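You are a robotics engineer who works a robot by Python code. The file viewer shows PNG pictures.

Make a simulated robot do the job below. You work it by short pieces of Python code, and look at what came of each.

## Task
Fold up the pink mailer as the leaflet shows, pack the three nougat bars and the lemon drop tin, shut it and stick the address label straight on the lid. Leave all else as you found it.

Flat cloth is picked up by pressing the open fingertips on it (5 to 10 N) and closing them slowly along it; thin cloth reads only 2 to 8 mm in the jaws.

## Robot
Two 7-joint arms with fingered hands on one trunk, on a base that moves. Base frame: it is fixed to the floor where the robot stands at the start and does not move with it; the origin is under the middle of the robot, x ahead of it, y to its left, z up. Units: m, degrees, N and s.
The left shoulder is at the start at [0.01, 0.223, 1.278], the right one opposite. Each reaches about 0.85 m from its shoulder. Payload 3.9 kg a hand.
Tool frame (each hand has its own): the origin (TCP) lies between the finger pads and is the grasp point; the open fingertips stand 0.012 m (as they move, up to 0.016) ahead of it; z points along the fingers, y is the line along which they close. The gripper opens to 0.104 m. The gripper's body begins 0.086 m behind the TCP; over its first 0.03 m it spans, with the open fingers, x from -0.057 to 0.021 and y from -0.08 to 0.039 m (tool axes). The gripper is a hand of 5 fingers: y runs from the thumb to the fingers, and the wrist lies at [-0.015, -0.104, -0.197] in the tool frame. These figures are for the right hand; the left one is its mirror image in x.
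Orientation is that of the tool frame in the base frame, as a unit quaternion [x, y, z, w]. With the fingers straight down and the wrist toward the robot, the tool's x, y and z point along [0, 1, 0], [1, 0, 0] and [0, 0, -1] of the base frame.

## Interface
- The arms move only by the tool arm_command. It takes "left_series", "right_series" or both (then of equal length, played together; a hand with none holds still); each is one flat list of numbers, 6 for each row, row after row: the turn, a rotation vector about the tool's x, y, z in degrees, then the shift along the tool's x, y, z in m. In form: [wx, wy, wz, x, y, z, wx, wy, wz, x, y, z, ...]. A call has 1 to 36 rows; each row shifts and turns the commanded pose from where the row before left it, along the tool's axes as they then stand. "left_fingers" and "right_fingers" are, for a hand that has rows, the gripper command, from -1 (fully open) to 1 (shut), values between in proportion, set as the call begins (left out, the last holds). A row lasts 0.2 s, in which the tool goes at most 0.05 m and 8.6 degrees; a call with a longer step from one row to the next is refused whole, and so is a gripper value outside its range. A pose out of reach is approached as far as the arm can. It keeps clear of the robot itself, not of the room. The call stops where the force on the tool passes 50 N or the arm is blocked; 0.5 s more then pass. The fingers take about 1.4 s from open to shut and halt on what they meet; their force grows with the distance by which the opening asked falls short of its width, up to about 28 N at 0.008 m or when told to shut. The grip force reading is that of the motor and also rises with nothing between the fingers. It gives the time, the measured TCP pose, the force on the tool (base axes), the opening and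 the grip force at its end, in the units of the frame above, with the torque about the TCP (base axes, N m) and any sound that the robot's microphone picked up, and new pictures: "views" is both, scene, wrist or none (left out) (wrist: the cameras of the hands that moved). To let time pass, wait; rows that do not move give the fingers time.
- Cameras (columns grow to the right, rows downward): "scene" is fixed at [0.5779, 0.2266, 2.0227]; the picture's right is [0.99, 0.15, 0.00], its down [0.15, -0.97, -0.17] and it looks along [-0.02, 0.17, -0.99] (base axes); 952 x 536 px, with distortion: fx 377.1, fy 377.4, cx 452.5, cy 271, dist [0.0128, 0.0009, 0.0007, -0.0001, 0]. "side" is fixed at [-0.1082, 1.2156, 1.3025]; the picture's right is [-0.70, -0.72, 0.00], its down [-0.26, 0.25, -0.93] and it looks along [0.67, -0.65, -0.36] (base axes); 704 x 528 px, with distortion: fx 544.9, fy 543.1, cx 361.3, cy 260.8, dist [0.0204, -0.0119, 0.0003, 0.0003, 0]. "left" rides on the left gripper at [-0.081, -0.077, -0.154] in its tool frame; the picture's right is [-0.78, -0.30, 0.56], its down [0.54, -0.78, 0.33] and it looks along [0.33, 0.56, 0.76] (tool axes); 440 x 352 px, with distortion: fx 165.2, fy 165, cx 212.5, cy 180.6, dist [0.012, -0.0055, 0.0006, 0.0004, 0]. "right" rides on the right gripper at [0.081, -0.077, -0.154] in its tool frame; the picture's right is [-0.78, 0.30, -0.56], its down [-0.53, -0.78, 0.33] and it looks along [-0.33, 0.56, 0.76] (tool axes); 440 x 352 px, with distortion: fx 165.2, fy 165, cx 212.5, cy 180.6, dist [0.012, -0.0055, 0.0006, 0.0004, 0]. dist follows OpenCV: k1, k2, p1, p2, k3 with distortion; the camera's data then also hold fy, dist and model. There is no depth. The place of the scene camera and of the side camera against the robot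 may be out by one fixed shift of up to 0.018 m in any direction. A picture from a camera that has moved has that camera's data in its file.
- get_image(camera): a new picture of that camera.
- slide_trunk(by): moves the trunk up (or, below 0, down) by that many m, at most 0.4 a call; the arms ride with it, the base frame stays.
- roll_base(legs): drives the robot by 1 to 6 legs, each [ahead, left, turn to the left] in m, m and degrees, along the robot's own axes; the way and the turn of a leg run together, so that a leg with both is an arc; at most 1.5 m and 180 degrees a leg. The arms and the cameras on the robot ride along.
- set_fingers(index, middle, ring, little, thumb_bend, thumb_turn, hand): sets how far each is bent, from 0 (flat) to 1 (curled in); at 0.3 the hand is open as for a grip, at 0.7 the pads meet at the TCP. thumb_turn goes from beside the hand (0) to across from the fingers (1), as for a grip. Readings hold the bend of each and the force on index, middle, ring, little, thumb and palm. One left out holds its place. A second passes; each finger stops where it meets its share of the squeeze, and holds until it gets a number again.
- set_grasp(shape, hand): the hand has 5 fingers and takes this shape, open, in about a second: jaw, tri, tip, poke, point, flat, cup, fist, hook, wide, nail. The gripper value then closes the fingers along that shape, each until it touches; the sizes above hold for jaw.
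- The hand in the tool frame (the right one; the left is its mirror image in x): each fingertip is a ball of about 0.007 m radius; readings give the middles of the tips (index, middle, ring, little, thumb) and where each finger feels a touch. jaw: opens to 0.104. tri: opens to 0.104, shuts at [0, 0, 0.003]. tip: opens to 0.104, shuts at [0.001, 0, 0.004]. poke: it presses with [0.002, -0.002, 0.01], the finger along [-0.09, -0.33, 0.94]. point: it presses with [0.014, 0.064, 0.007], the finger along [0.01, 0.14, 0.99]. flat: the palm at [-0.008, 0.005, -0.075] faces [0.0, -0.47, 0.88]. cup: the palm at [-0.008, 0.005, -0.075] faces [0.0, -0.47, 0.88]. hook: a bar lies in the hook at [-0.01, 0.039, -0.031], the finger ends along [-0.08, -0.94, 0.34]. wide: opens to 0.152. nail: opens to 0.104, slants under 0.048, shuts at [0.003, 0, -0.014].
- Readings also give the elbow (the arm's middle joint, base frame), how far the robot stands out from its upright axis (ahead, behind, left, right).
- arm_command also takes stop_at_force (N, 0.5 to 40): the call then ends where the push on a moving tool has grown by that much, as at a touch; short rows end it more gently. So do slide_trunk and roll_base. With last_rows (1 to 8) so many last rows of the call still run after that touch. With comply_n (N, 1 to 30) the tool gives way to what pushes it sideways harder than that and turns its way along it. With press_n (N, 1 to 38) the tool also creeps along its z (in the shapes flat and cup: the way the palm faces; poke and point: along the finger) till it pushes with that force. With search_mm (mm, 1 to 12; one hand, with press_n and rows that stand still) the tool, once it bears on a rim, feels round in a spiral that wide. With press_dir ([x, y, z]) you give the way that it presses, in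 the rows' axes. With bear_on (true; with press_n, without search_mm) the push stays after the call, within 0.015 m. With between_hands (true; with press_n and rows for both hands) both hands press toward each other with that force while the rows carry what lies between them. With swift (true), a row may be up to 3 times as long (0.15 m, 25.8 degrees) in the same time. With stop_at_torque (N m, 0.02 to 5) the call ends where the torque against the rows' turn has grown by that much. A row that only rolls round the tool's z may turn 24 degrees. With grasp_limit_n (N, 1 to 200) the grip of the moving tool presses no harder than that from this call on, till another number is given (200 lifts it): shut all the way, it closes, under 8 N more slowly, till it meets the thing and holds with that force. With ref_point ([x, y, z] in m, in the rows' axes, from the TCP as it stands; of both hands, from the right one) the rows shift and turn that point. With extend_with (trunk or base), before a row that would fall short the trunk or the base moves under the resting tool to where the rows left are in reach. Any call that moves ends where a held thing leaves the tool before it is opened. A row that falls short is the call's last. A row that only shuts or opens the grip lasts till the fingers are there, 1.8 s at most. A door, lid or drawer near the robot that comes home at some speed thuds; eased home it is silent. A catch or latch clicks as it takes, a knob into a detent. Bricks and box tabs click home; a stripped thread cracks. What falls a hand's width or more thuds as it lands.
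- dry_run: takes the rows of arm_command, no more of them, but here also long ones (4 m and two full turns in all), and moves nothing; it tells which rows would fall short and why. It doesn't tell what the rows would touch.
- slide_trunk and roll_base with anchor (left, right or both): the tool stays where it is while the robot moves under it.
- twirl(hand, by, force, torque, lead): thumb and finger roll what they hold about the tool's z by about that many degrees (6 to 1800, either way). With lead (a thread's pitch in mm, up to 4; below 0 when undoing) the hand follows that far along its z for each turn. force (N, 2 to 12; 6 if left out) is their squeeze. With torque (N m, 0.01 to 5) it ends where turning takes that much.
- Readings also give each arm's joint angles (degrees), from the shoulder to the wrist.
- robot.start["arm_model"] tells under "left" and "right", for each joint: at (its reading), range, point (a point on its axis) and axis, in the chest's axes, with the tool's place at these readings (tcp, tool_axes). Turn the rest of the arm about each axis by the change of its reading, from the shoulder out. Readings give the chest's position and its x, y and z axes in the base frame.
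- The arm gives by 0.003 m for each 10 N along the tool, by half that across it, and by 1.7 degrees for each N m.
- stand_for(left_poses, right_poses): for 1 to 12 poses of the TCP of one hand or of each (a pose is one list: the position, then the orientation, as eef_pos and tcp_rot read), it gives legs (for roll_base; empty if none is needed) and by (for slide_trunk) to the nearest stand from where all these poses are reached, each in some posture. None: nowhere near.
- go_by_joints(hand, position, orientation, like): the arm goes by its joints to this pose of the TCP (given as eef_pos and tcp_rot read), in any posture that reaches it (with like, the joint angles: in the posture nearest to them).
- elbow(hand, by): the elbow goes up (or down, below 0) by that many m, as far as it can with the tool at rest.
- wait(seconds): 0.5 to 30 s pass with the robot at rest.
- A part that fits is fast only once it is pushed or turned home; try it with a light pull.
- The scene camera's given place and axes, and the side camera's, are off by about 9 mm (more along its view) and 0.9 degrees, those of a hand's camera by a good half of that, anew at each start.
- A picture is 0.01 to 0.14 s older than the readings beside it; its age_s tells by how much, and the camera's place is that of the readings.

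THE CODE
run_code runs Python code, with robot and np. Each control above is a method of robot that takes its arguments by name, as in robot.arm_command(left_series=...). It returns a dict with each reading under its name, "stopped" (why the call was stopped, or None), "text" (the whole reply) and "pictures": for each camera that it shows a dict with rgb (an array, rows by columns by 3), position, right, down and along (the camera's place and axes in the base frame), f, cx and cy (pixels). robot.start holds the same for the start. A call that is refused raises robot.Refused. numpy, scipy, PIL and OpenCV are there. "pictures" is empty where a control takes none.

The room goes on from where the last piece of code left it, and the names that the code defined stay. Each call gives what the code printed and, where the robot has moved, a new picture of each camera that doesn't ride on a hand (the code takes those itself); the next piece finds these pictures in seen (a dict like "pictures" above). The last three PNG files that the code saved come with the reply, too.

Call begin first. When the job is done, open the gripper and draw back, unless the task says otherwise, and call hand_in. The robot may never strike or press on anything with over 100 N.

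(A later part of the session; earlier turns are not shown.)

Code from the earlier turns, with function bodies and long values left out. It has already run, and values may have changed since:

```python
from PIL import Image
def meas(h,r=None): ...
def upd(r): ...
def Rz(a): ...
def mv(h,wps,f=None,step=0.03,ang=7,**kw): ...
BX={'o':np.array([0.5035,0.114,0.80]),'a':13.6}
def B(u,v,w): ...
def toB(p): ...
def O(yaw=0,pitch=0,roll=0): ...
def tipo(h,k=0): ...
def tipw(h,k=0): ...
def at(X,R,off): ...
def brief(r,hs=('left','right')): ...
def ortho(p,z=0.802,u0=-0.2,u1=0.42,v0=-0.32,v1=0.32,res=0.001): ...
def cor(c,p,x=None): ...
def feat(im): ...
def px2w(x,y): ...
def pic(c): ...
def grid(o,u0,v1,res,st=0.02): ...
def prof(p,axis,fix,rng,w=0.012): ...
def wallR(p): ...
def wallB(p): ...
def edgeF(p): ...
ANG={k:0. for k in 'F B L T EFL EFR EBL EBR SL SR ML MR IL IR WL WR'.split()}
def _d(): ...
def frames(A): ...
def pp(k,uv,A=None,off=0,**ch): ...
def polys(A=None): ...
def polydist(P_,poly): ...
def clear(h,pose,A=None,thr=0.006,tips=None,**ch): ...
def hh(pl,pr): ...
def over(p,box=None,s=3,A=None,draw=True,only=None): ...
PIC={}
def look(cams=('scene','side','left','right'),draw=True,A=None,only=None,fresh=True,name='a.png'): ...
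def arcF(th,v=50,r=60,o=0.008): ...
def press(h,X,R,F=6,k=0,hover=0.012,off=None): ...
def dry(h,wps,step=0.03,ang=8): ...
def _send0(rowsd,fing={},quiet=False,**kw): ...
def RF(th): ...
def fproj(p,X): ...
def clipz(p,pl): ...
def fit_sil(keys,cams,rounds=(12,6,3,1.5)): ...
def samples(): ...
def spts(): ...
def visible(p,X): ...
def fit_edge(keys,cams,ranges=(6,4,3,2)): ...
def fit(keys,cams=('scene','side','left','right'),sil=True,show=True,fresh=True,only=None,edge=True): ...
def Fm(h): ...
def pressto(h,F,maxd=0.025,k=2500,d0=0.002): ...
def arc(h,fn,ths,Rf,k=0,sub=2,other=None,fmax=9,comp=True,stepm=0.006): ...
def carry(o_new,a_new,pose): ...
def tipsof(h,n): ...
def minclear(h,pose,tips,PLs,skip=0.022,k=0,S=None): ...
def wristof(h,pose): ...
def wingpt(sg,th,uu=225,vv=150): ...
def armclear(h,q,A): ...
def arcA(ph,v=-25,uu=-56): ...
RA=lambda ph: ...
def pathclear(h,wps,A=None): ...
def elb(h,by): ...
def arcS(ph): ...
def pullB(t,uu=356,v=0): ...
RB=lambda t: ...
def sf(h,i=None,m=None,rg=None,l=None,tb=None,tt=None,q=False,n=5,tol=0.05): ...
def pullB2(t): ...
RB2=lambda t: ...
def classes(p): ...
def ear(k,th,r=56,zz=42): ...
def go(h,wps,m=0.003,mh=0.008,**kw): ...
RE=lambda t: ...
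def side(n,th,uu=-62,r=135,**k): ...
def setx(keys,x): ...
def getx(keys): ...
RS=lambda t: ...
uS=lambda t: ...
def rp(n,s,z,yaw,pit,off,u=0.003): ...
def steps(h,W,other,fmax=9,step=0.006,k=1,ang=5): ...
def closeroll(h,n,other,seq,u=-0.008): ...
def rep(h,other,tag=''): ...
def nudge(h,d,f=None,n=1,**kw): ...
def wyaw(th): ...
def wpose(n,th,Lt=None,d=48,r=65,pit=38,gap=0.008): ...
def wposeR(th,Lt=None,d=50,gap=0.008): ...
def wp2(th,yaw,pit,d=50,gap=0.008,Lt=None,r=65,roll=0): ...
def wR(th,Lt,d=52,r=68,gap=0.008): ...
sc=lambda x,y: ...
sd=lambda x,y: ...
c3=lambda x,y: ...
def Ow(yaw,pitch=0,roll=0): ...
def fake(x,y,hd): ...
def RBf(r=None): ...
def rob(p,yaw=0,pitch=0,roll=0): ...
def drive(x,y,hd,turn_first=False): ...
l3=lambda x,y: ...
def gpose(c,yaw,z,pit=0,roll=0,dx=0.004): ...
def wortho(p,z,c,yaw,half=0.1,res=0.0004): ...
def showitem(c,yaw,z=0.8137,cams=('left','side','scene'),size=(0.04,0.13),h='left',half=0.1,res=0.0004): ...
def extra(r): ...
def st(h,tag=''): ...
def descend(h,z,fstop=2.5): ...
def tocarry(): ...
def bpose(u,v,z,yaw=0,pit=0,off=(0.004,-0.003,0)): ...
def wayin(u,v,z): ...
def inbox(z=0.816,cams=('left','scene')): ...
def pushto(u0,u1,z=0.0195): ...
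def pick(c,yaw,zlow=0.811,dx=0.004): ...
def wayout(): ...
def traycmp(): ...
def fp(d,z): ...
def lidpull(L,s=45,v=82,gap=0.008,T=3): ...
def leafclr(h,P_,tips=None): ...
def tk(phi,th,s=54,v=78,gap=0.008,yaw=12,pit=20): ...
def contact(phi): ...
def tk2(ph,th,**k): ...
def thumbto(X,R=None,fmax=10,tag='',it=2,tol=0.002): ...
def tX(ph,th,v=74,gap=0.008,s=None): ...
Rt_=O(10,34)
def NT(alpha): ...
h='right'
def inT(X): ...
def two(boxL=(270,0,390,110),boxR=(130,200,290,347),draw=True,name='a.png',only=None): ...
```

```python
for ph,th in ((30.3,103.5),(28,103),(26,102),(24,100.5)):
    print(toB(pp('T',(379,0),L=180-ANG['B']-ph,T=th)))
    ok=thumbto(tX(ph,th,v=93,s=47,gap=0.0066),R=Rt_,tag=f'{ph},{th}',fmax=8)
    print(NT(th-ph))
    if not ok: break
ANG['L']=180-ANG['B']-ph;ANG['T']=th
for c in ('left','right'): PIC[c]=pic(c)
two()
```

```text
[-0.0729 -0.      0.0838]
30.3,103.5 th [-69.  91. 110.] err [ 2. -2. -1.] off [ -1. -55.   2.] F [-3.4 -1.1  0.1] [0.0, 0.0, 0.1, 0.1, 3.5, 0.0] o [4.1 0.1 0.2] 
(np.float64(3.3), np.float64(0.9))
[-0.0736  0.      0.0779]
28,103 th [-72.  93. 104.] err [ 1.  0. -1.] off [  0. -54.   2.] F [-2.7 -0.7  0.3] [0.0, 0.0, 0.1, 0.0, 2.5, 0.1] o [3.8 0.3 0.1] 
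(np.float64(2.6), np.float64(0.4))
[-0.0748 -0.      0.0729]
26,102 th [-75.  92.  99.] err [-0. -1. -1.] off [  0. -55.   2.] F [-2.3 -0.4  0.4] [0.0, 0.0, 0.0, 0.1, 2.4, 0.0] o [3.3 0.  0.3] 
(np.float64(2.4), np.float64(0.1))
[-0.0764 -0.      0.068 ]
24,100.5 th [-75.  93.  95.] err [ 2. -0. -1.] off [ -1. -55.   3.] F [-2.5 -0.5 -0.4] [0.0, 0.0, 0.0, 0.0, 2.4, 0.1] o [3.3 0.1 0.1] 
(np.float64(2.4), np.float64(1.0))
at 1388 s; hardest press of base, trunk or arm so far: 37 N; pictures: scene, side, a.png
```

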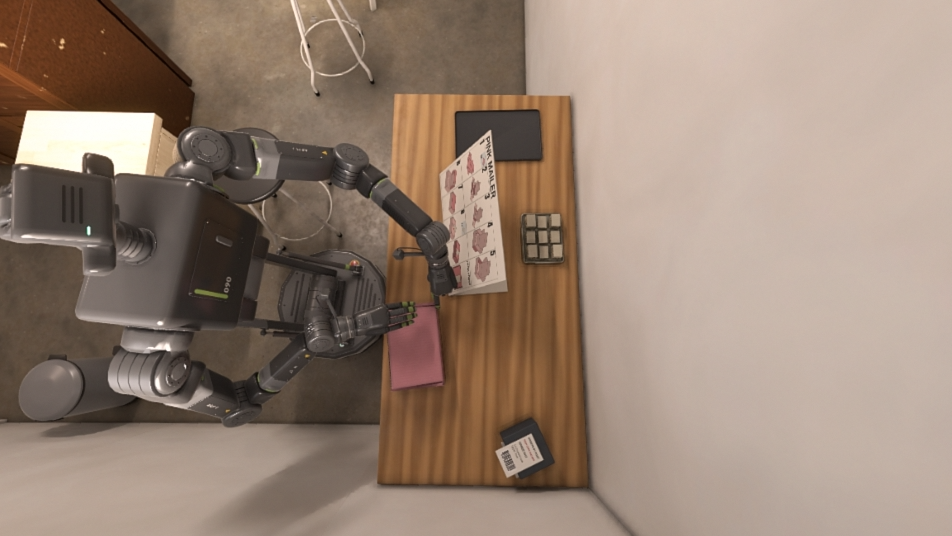

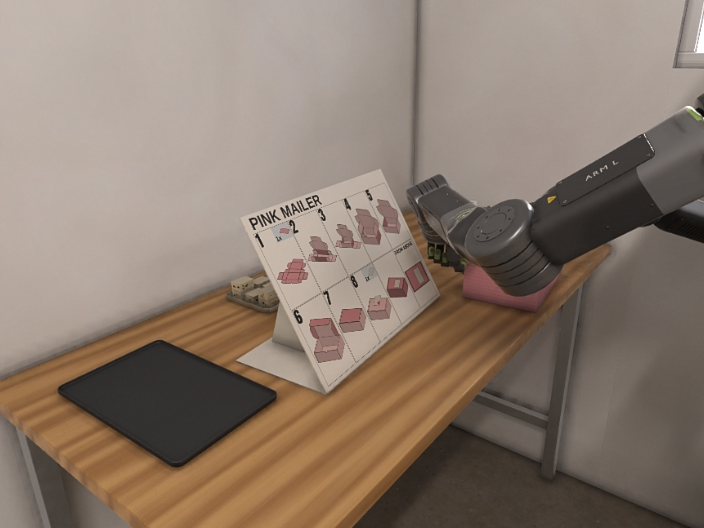

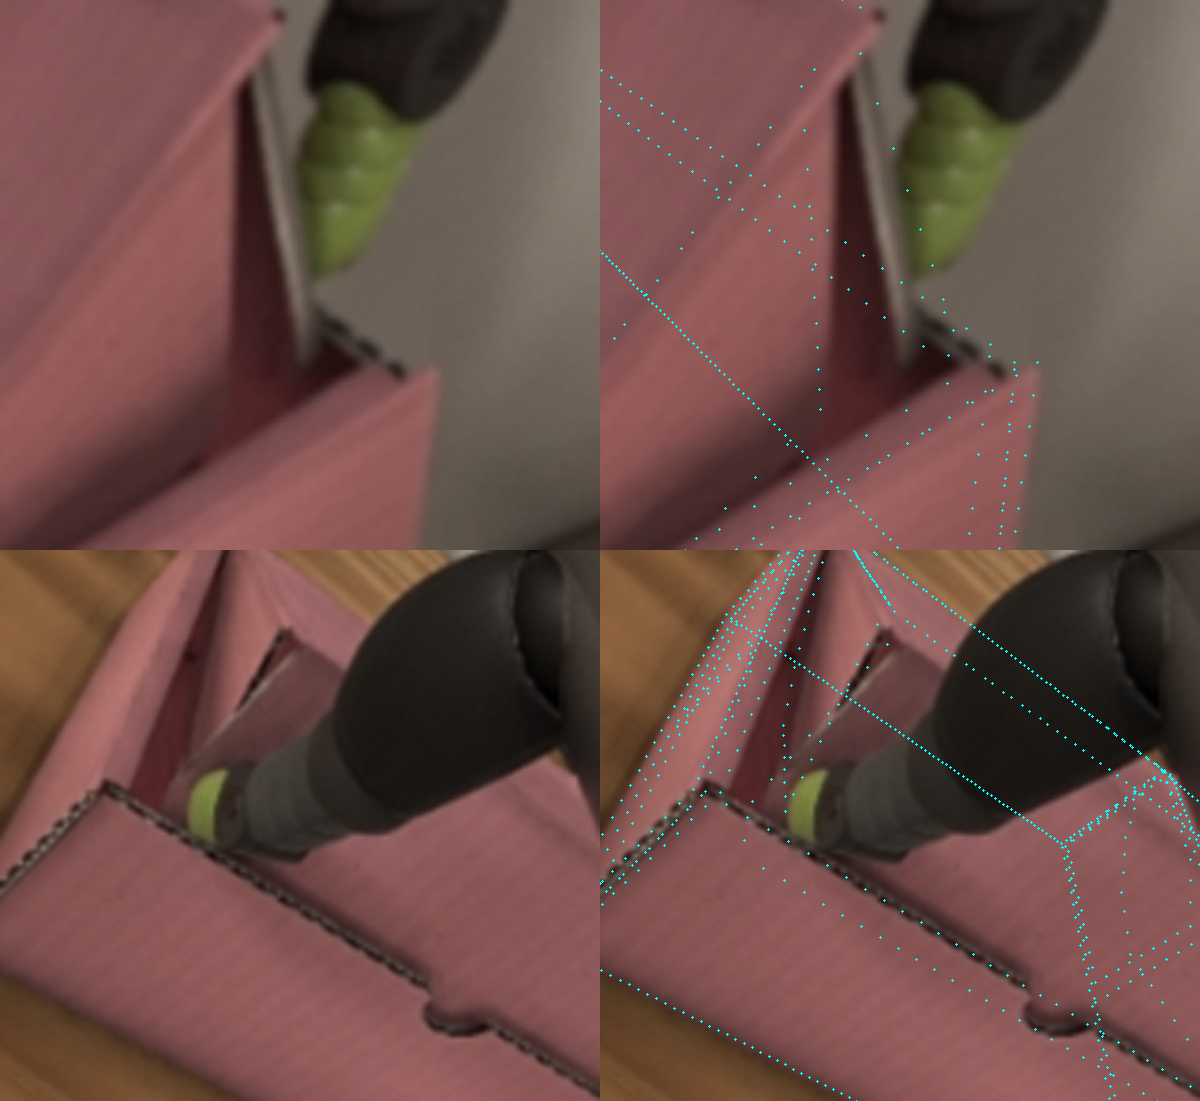

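```python
ph,th=22.3,99.5
ok=thumbto(tX(ph,th,v=93,s=47,gap=0.0066),R=Rt_,tag=f'{ph},{th}',fmax=8)
p=toB(tipw(h,4))
thumbto(B(p[0]-0.006,p[1],p[2]+0.001),R=Rt_,tag='out',it=1)
thumbto(B(p[0]-0.02,p[1],p[2]+0.012),R=Rt_,tag='out',it=1)
ANG['L']=180-ANG['B']-ph;ANG['T']=th
fit('x y a L',sil=True)
two(name='b.png')
print(180-ANG['B']-ANG['L']);st('left','L')
```

```text
22.3,99.5 th [-77.  94.  91.] err [ 0.  1. -0.] off [  0. -54.   2.] F [-2.1 -0.8  0.2] [0.0, 0.0, 0.0, 0.0, 2.8, 0.0] o [2.7 0.8 0.3] 
out th [-83.  93.  90.] err [ 0. -1. -3.] off [ -0. -56.   3.] F [ 0.1 -0.1  0.5] [0.1, 0.1, 0.0, 0.0, 0.0, 0.0] o [1.4 0.4 0.4] 
out th [-96.  94. 102.] err [ 1.  0. -2.] off [ -0. -56.   3.] F [-0.2  0.   0.2] [0.0, 0.0, 0.0, 0.0, 0.0, 0.0] o [-0.1 -0.  -0.2] 
fit (1023, 0.51) [0.4662 0.1766 0.8   ] 16.05 {'F': 91.0, 'B': 89.3, 'L': 69.4, 'T': 99.5, 'EFL': 90.0, 'EFR': 90.0, 'EBL': 90.0, 'EBR': 90.0, 'SL': 90.0, 'SR': 90.0, 'ML': 90.0, 'MR': 90.0, 'IL': 90.0, 'IR': 90.0, 'WL': 106.8, 'WR': 104.7}
21.255191045618986
L pos [0.5103, 0.3631, 0.8537] F [-0.1 -0.1 -0.2] ff [0.1, 0.0, 0.0, 0.1, 0.0, 0.1] gap 0.0961 tipz [np.float64(0.8528), np.float64(0.9111), np.float64(0.9171), np.float64(0.881)]
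at 1394 s; hardest press of base, trunk or arm so far: 37 N; pictures: scene, side, a.png, b.png
```

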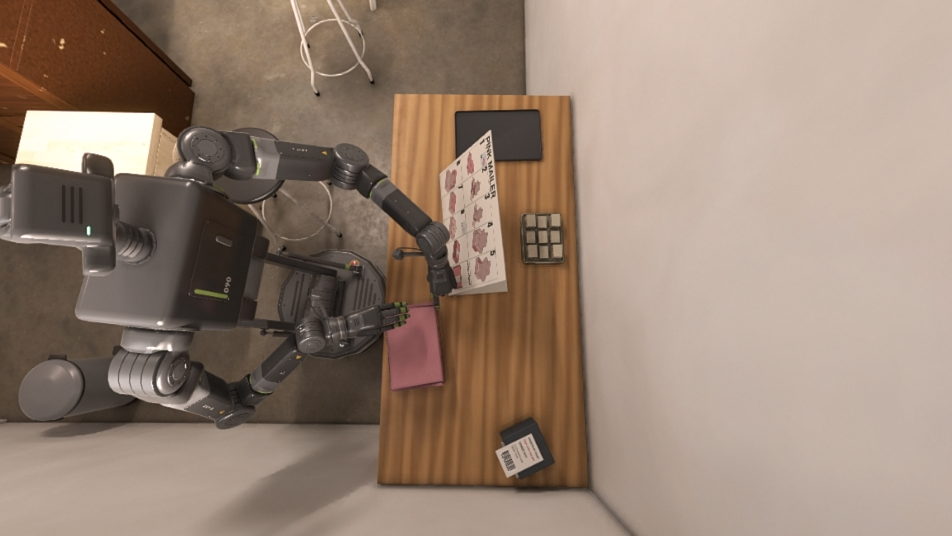

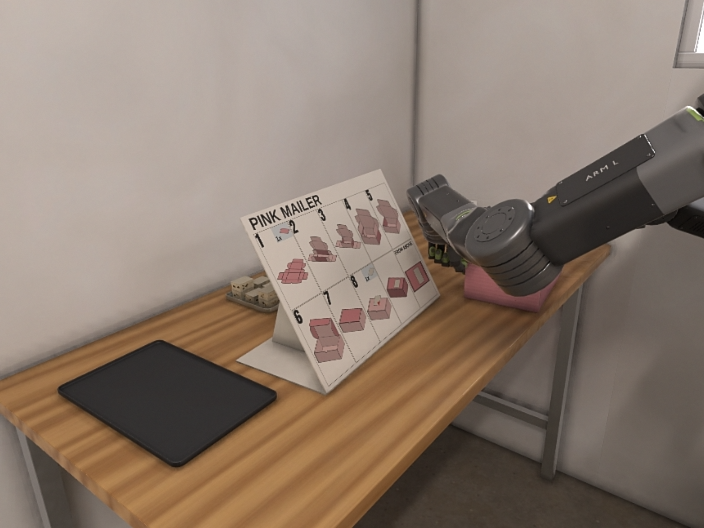

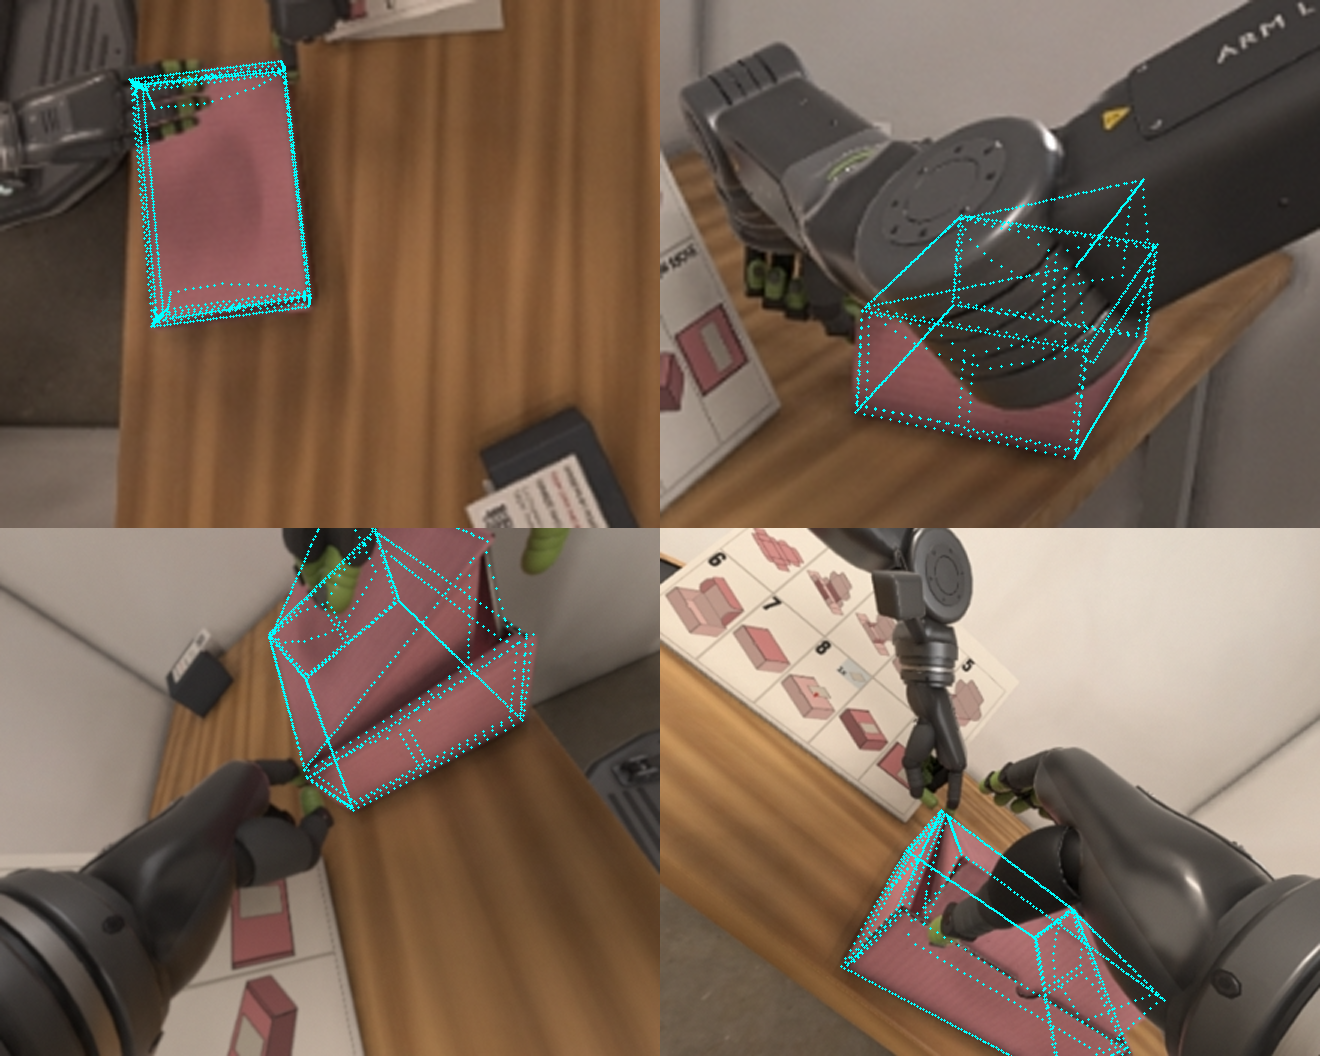

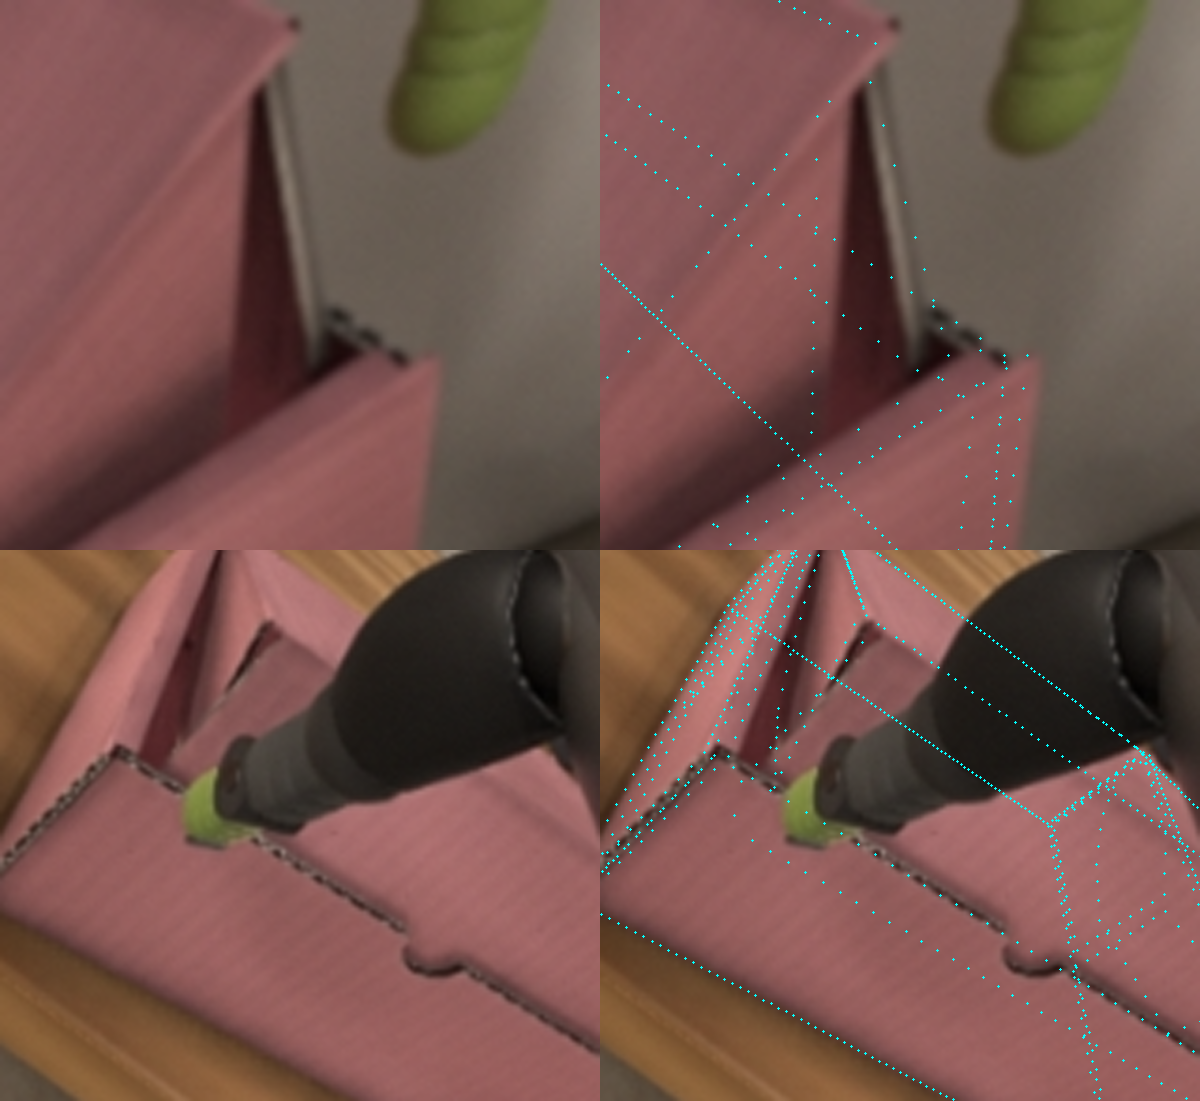

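```python
p,R=meas('right');print(toB(p))
r=mv('right',[(B(-0.055,0.085,0.20),Rt_)],step=0.02)
r=mv('right',[(B(-0.045,0.03,0.175),O(15,15))],f=0.8,step=0.015)
r=mv('right',[(B(-0.044,0.03,0.155),O(15,15)),(None,None,3)],step=0.015)
print(r['right_elbow'] if 'right_elbow' in r else list(r.keys()))
look()
```

```text
[-0.048   0.1013  0.1348]
t=1395.0   R tcpB=[-0.053  0.084  0.199] idxB=[-0.0048  0.0975  0.2261] F=[ 0.2  0.3 -1.1] ff=[0.0, 0.0, 0.0, 0.0, 0.1, 0.1] q=[  4  27 -36 136  -7 -58  32] elw=0.22
t=1396.5   R tcpB=[-0.043  0.03   0.173] idxB=[-0.0328  0.039   0.1717] F=[-1.   0.2  0.8] ff=[0.0, 0.0, 0.0, 0.1, 0.0, 0.0] q=[ 19  38 -33 129  26 -68  24] elw=0.16
t=1397.7   R tcpB=[-0.042  0.029  0.157] idxB=[-0.032   0.0388  0.1565] F=[0.  0.1 0.3] ff=[0.0, 0.0, 0.0, 0.0, 0.1, 0.0] q=[ 16  38 -33 128  24 -64  23] elw=0.16
[0.1141, -0.1211, 1.0156]
at 1398 s; hardest press of base, trunk or arm so far: 37 N; pictures: scene, side, a.png
```

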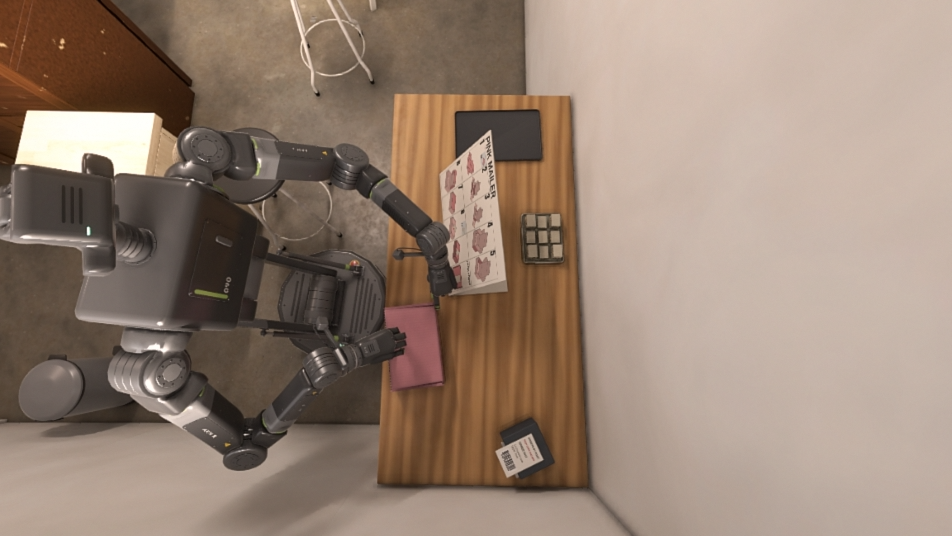

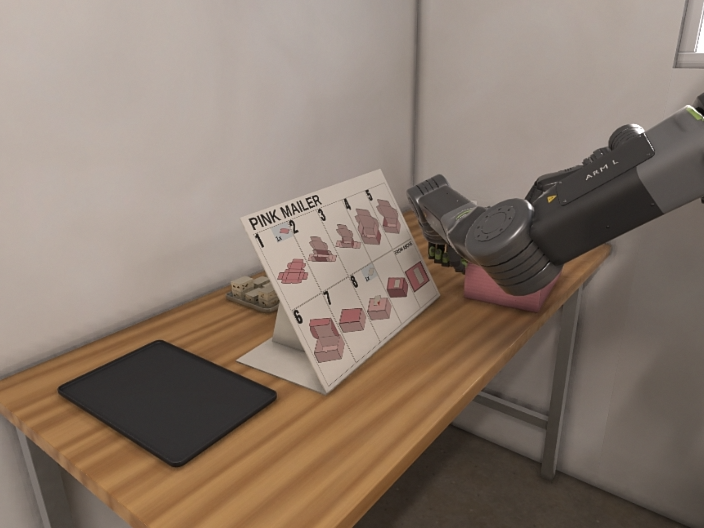

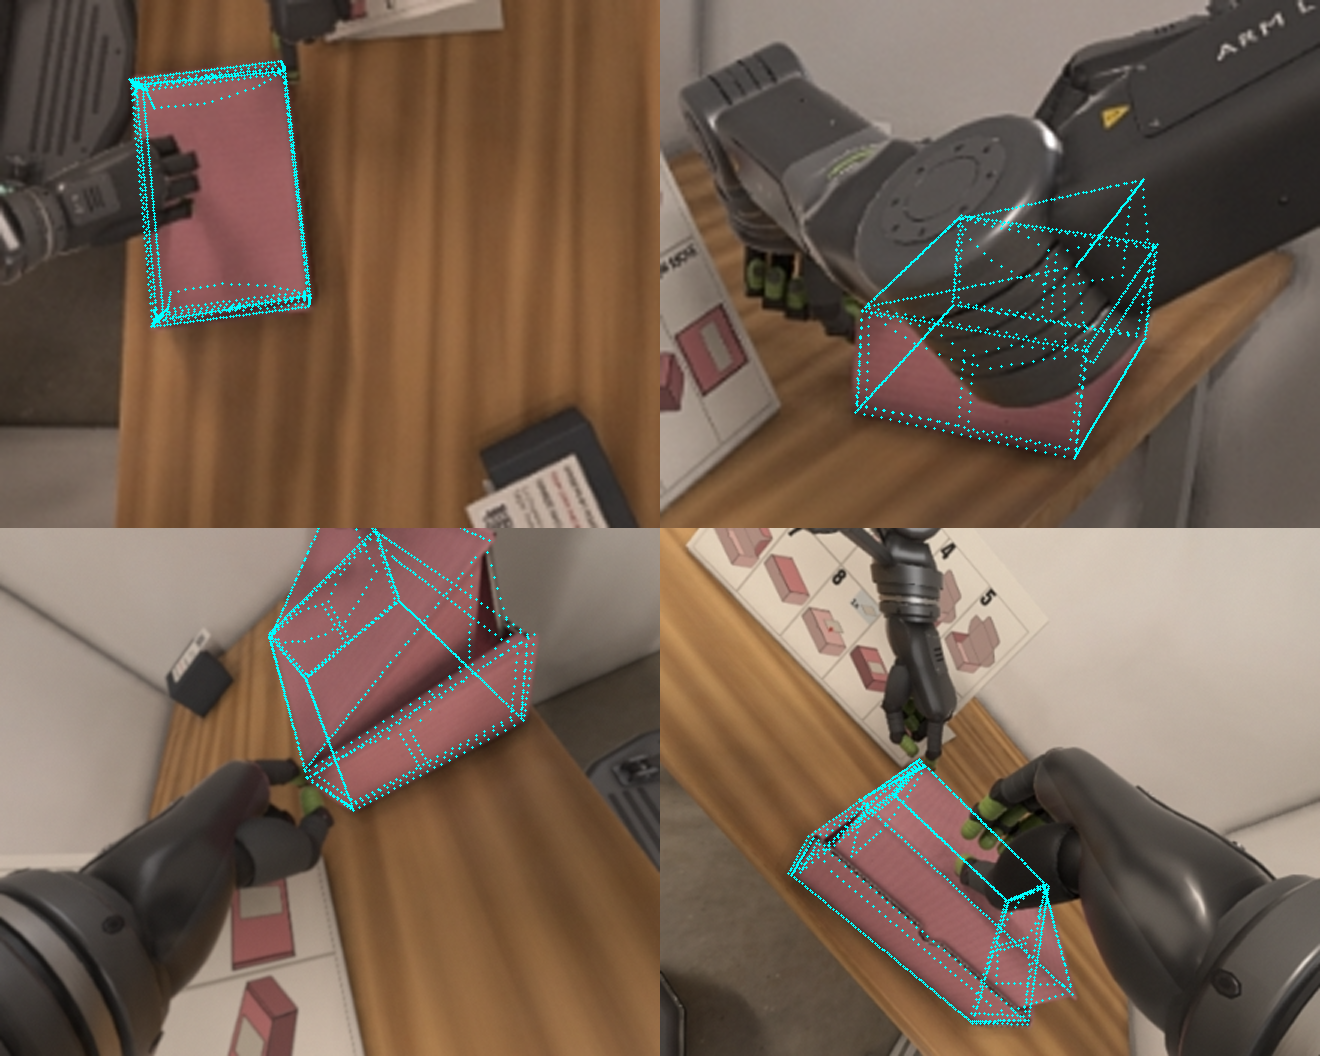

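```python
Rp=O(15,15)
for u,z in ((-0.044,0.140),(-0.047,0.128),(-0.049,0.116),(-0.051,0.106),(-0.052,0.099)):
    r=mv('right',[(B(u,0.025,z),Rp),(None,None,2)],step=0.004,quiet=True,stop_at_force=8)
    print(z,(toB(meas('right')[0])*1000).round(),(Rz(BX['a']).T@Fm('right')).round(1),r['right_finger forces'],(toB(tipw('right',4))*1000).round(),extra(r), r['stopped'])
    if r['stopped'] or np.linalg.norm(Fm('right'))>9: break
ANG['L']=87;ANG['T']=92
fit('x y a L',sil=True)
```

```text
0.14 [-44.  26. 141.] [0.1 0.3 0.6] [0.1, 0.0, 0.0, 0.0, 0.4, 0.0] [-55.  23. 135.] [] None
0.128 [-46.  26. 129.] [0.1 0.2 0.8] [0.0, 0.0, 0.0, 0.0, 0.6, 0.0] [-57.  23. 122.] [] None
0.116 [-49.  25. 117.] [0.2 0.1 1.8] [0.1, 0.0, 0.1, 0.1, 1.5, 0.0] [-60.  22. 110.] [] None
0.106 [-51.  26. 107.] [ 0.6 -0.2  1.5] [0.0, 0.0, 0.0, 0.0, 1.7, 0.0] [-64.  22. 101.] [] None
0.099 [-52.  26. 101.] [0.1 0.1 1.7] [0.0, 0.0, 0.0, 0.1, 1.6, 0.0] [-63.  23.  94.] [] None
fit (1176, 0.48) [0.4665 0.1761 0.8   ] 15.93 {'F': 91.0, 'B': 89.3, 'L': 86.8, 'T': 92.0, 'EFL': 90.0, 'EFR': 90.0, 'EBL': 90.0, 'EBR': 90.0, 'SL': 90.0, 'SR': 90.0, 'ML': 90.0, 'MR': 90.0, 'IL': 90.0, 'IR': 90.0, 'WL': 106.8, 'WR': 104.7}
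at 1404 s; hardest press of base, trunk or arm so far: 37 N; pictures: scene, side, a.png
```

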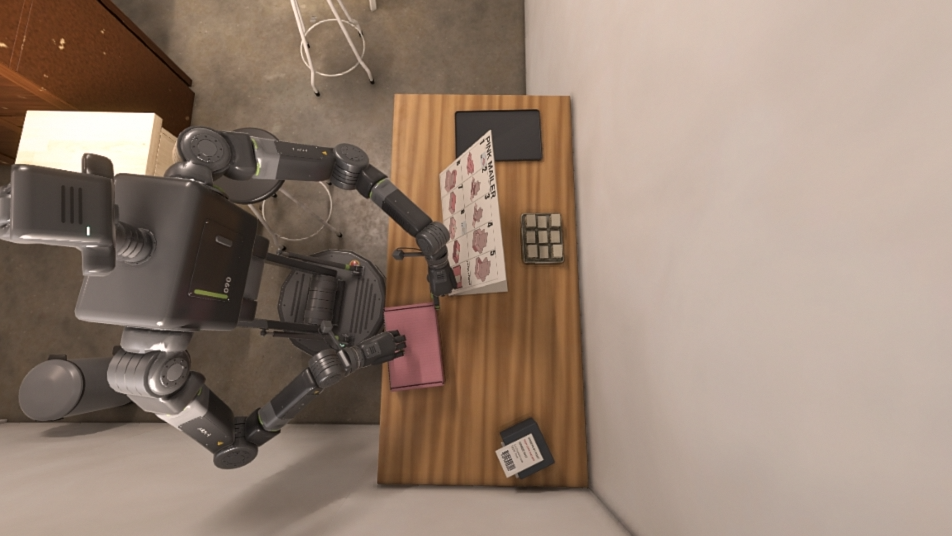

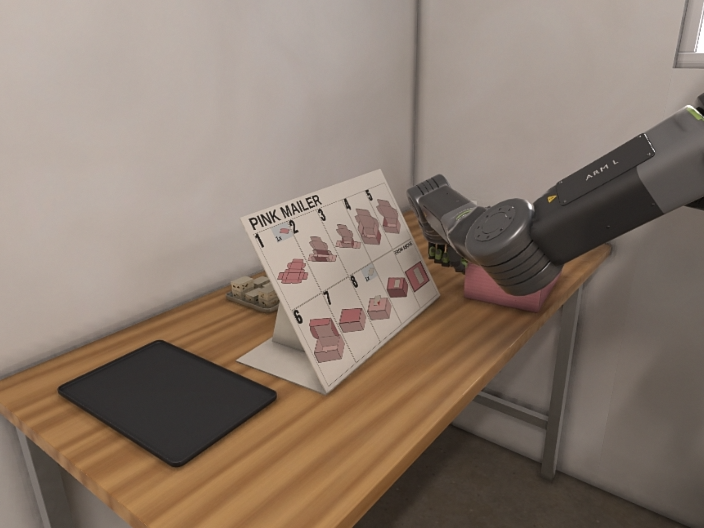

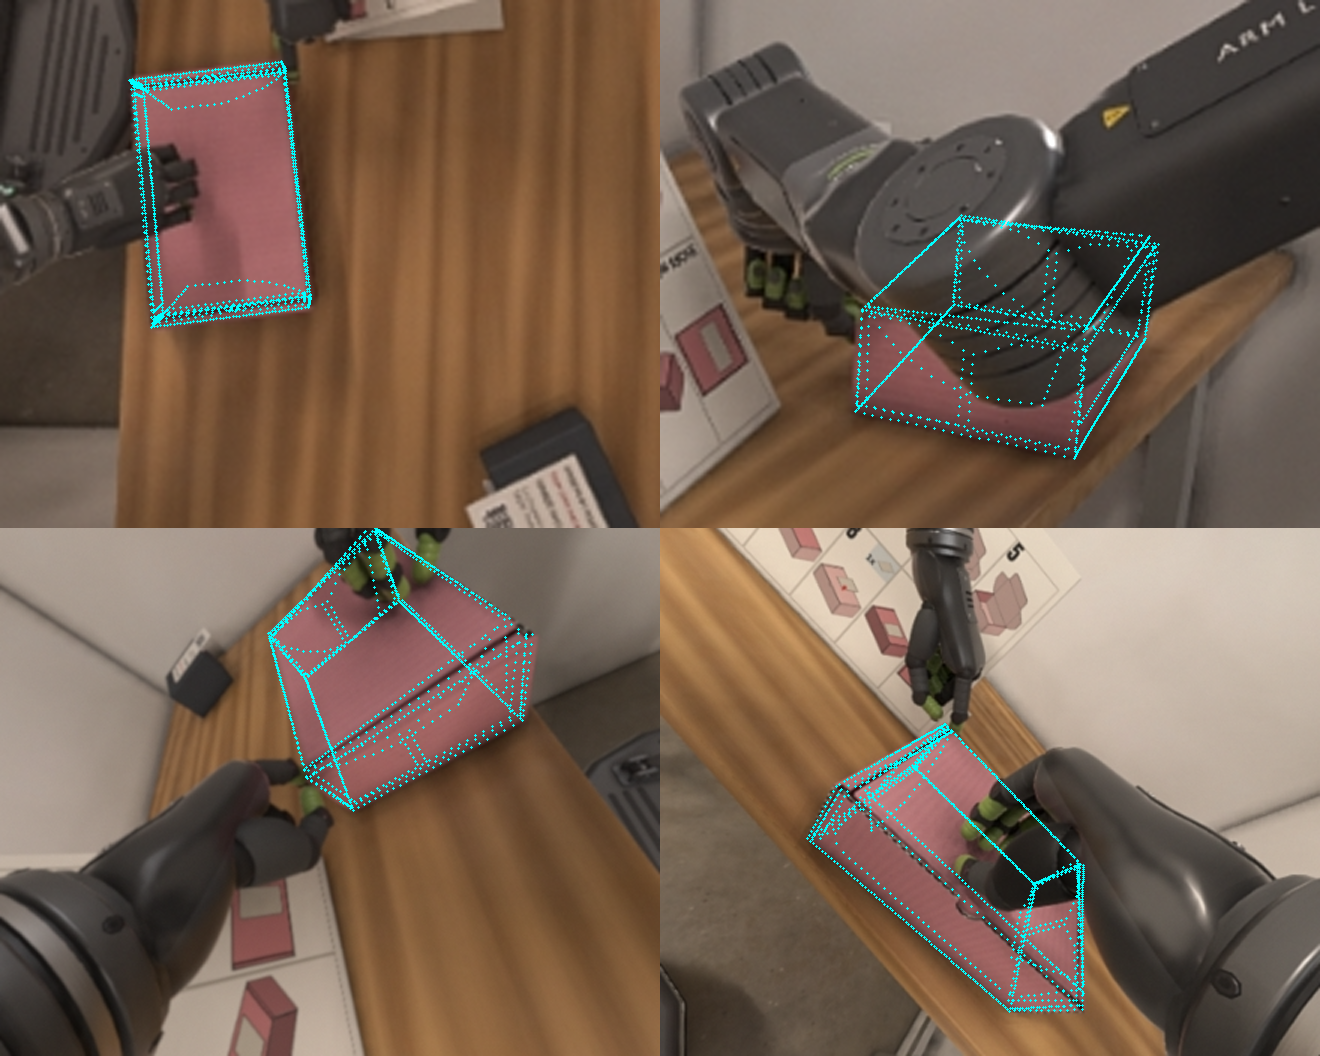

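```python
for z in (0.096,0.093,0.091,0.089,0.087,0.085):
    r=mv('right',[(B(-0.052,0.025,z),Rp),(None,None,3)],step=0.003,quiet=True)
    print(z,(toB(meas('right')[0])*1000).round(1),(Rz(BX['a']).T@Fm('right')).round(1),r['right_finger forces'],(toB(tipw('right',4))*1000).round(1),extra(r), r['stopped'])
    if r['stopped'] or np.linalg.norm(Fm('right'))>6: break
look(draw=False)
```

```text
0.096 [-51.6  24.6  96.4] [-0.2 -0.2  1.5] [0.0, 0.0, 0.0, 0.1, 1.3, 0.0] [-62.6  21.7  90. ] [] None
0.093 [-51.5  25.6  94.3] [-0.3  0.3  0.7] [0.1, 0.0, 0.0, 0.0, 0.7, 0.0] [-62.4  22.7  87.9] [] None
0.091 [-52.3  24.2  92.1] [-0.4  0.1  2. ] [0.0, 0.1, 0.0, 0.0, 1.8, 0.0] [-63.2  21.2  85.7] [] None
0.089 [-52.6  24.1  91.6] [-0.9 -0.1  4.4] [0.1, 0.0, 0.0, 0.0, 5.0, 0.1] [-62.7  21.6  85.3] [] None
0.087 [-52.5  23.9  91.9] [-2.  -0.6  9. ] [0.1, 0.0, 0.0, 0.0, 10.1, 0.0] [-62.6  21.4  85.6] [] None
at 1410 s; hardest press of base, trunk or arm so far: 37 N; pictures: scene, side, a.png
```

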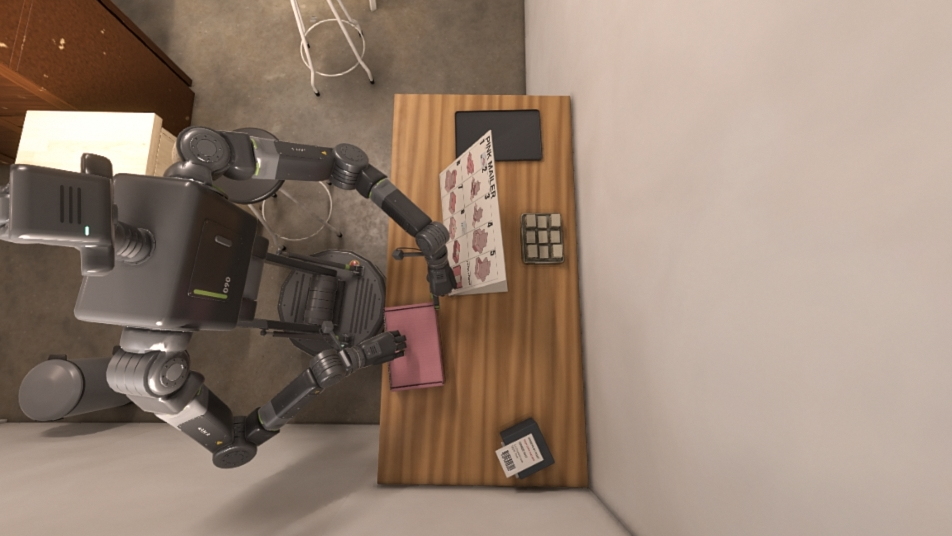

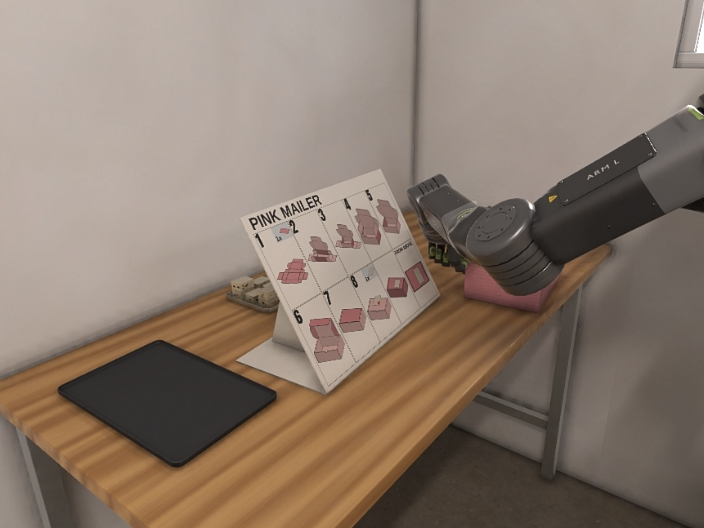

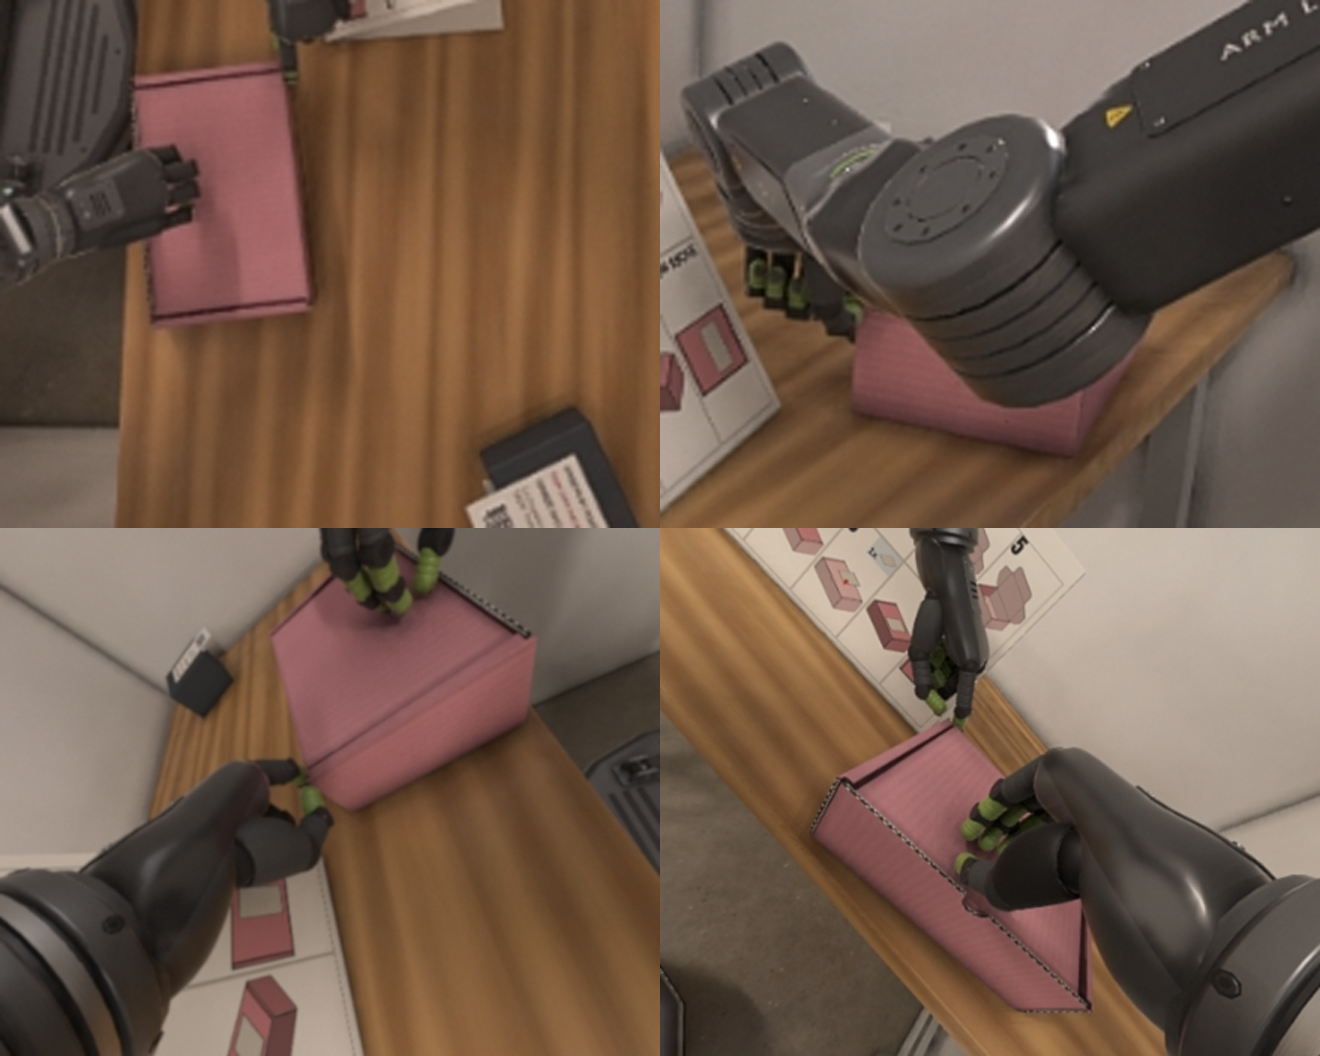

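```python
r=robot.wait(seconds=15); upd(r); print(Fm('right'),extra(r))
for z in (0.089,0.091,0.093,0.095,0.098,0.102,0.108):
    r=mv('right',[(B(-0.052,0.025,z),Rp),(None,None,3)],step=0.003,quiet=True)
    print(z,(toB(meas('right')[0])*1000).round(1),(Rz(BX['a']).T@Fm('right')).round(1),r['right_finger forces'],(toB(tipw('right',4))*1000).round(1),extra(r), r['stopped'])
r=mv('right',[(B(-0.06,0.03,0.16),Rp),(None,None,2)],step=0.015)
ANG['L']=90.7;ANG['T']=90
fit('x y a L',sil=True)
look(draw=False,fresh=False,name='b.png')
```

```text
[-0.86 -0.89 10.14] []
0.089 [-52.   23.9  92. ] [ 0.2 -0.3  6. ] [0.0, 0.0, 0.0, 0.0, 6.3, 0.0] [-63.   21.6  85.4] [] None
0.091 [-51.5  25.3  93. ] [0.7 0.1 3. ] [0.0, 0.1, 0.0, 0.0, 3.0, 0.0] [-64.   22.8  85.8] [] None
0.093 [-52.4  24.5  93.3] [ 0.1 -0.   0.9] [0.0, 0.0, 0.0, 0.0, 0.9, 0.0] [-65.8  21.2  85.6] [] None
0.095 [-52.1  24.9  95.8] [-0.1 -0.2 -0.1] [0.1, 0.0, 0.0, 0.0, 0.1, 0.0] [-63.4  22.3  89.6] [] None
0.098 [-52.4  25.2  98.2] [-0.4 -0.3 -0. ] [0.0, 0.0, 0.0, 0.1, 0.0, 0.0] [-63.7  22.6  92. ] [] None
0.102 [-52.2  24.9 102.6] [-0.2  0.4  0.4] [0.0, 0.0, 0.0, 0.0, 0.0, 0.0] [-63.5  22.3  96.4] [] None
0.108 [-51.5  23.9 107.7] [ 0.5 -0.1 -0.1] [0.0, 0.0, 0.1, 0.0, 0.1, 0.0] [-62.8  21.3 101.5] [] None
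t=1433.3   R tcpB=[-0.059  0.029  0.159] idxB=[-0.0486  0.0388  0.1587] F=[-0.   0.2 -0.2] ff=[0.0, 0.0, 0.0, 0.0, 0.0, 0.0] q=[ 15  40 -33 131  24 -65  25] elw=0.15
fit (1306, 0.53) [0.4662 0.1771 0.8   ] 15.83 {'F': 91.0, 'B': 89.3, 'L': 88.9, 'T': 90.0, 'EFL': 90.0, 'EFR': 90.0, 'EBL': 90.0, 'EBR': 90.0, 'SL': 90.0, 'SR': 90.0, 'ML': 90.0, 'MR': 90.0, 'IL': 90.0, 'IR': 90.0, 'WL': 106.8, 'WR': 104.7}
at 1433 s; hardest press of base, trunk or arm so far: 37 N; pictures: scene, side, a.png, b.png
```

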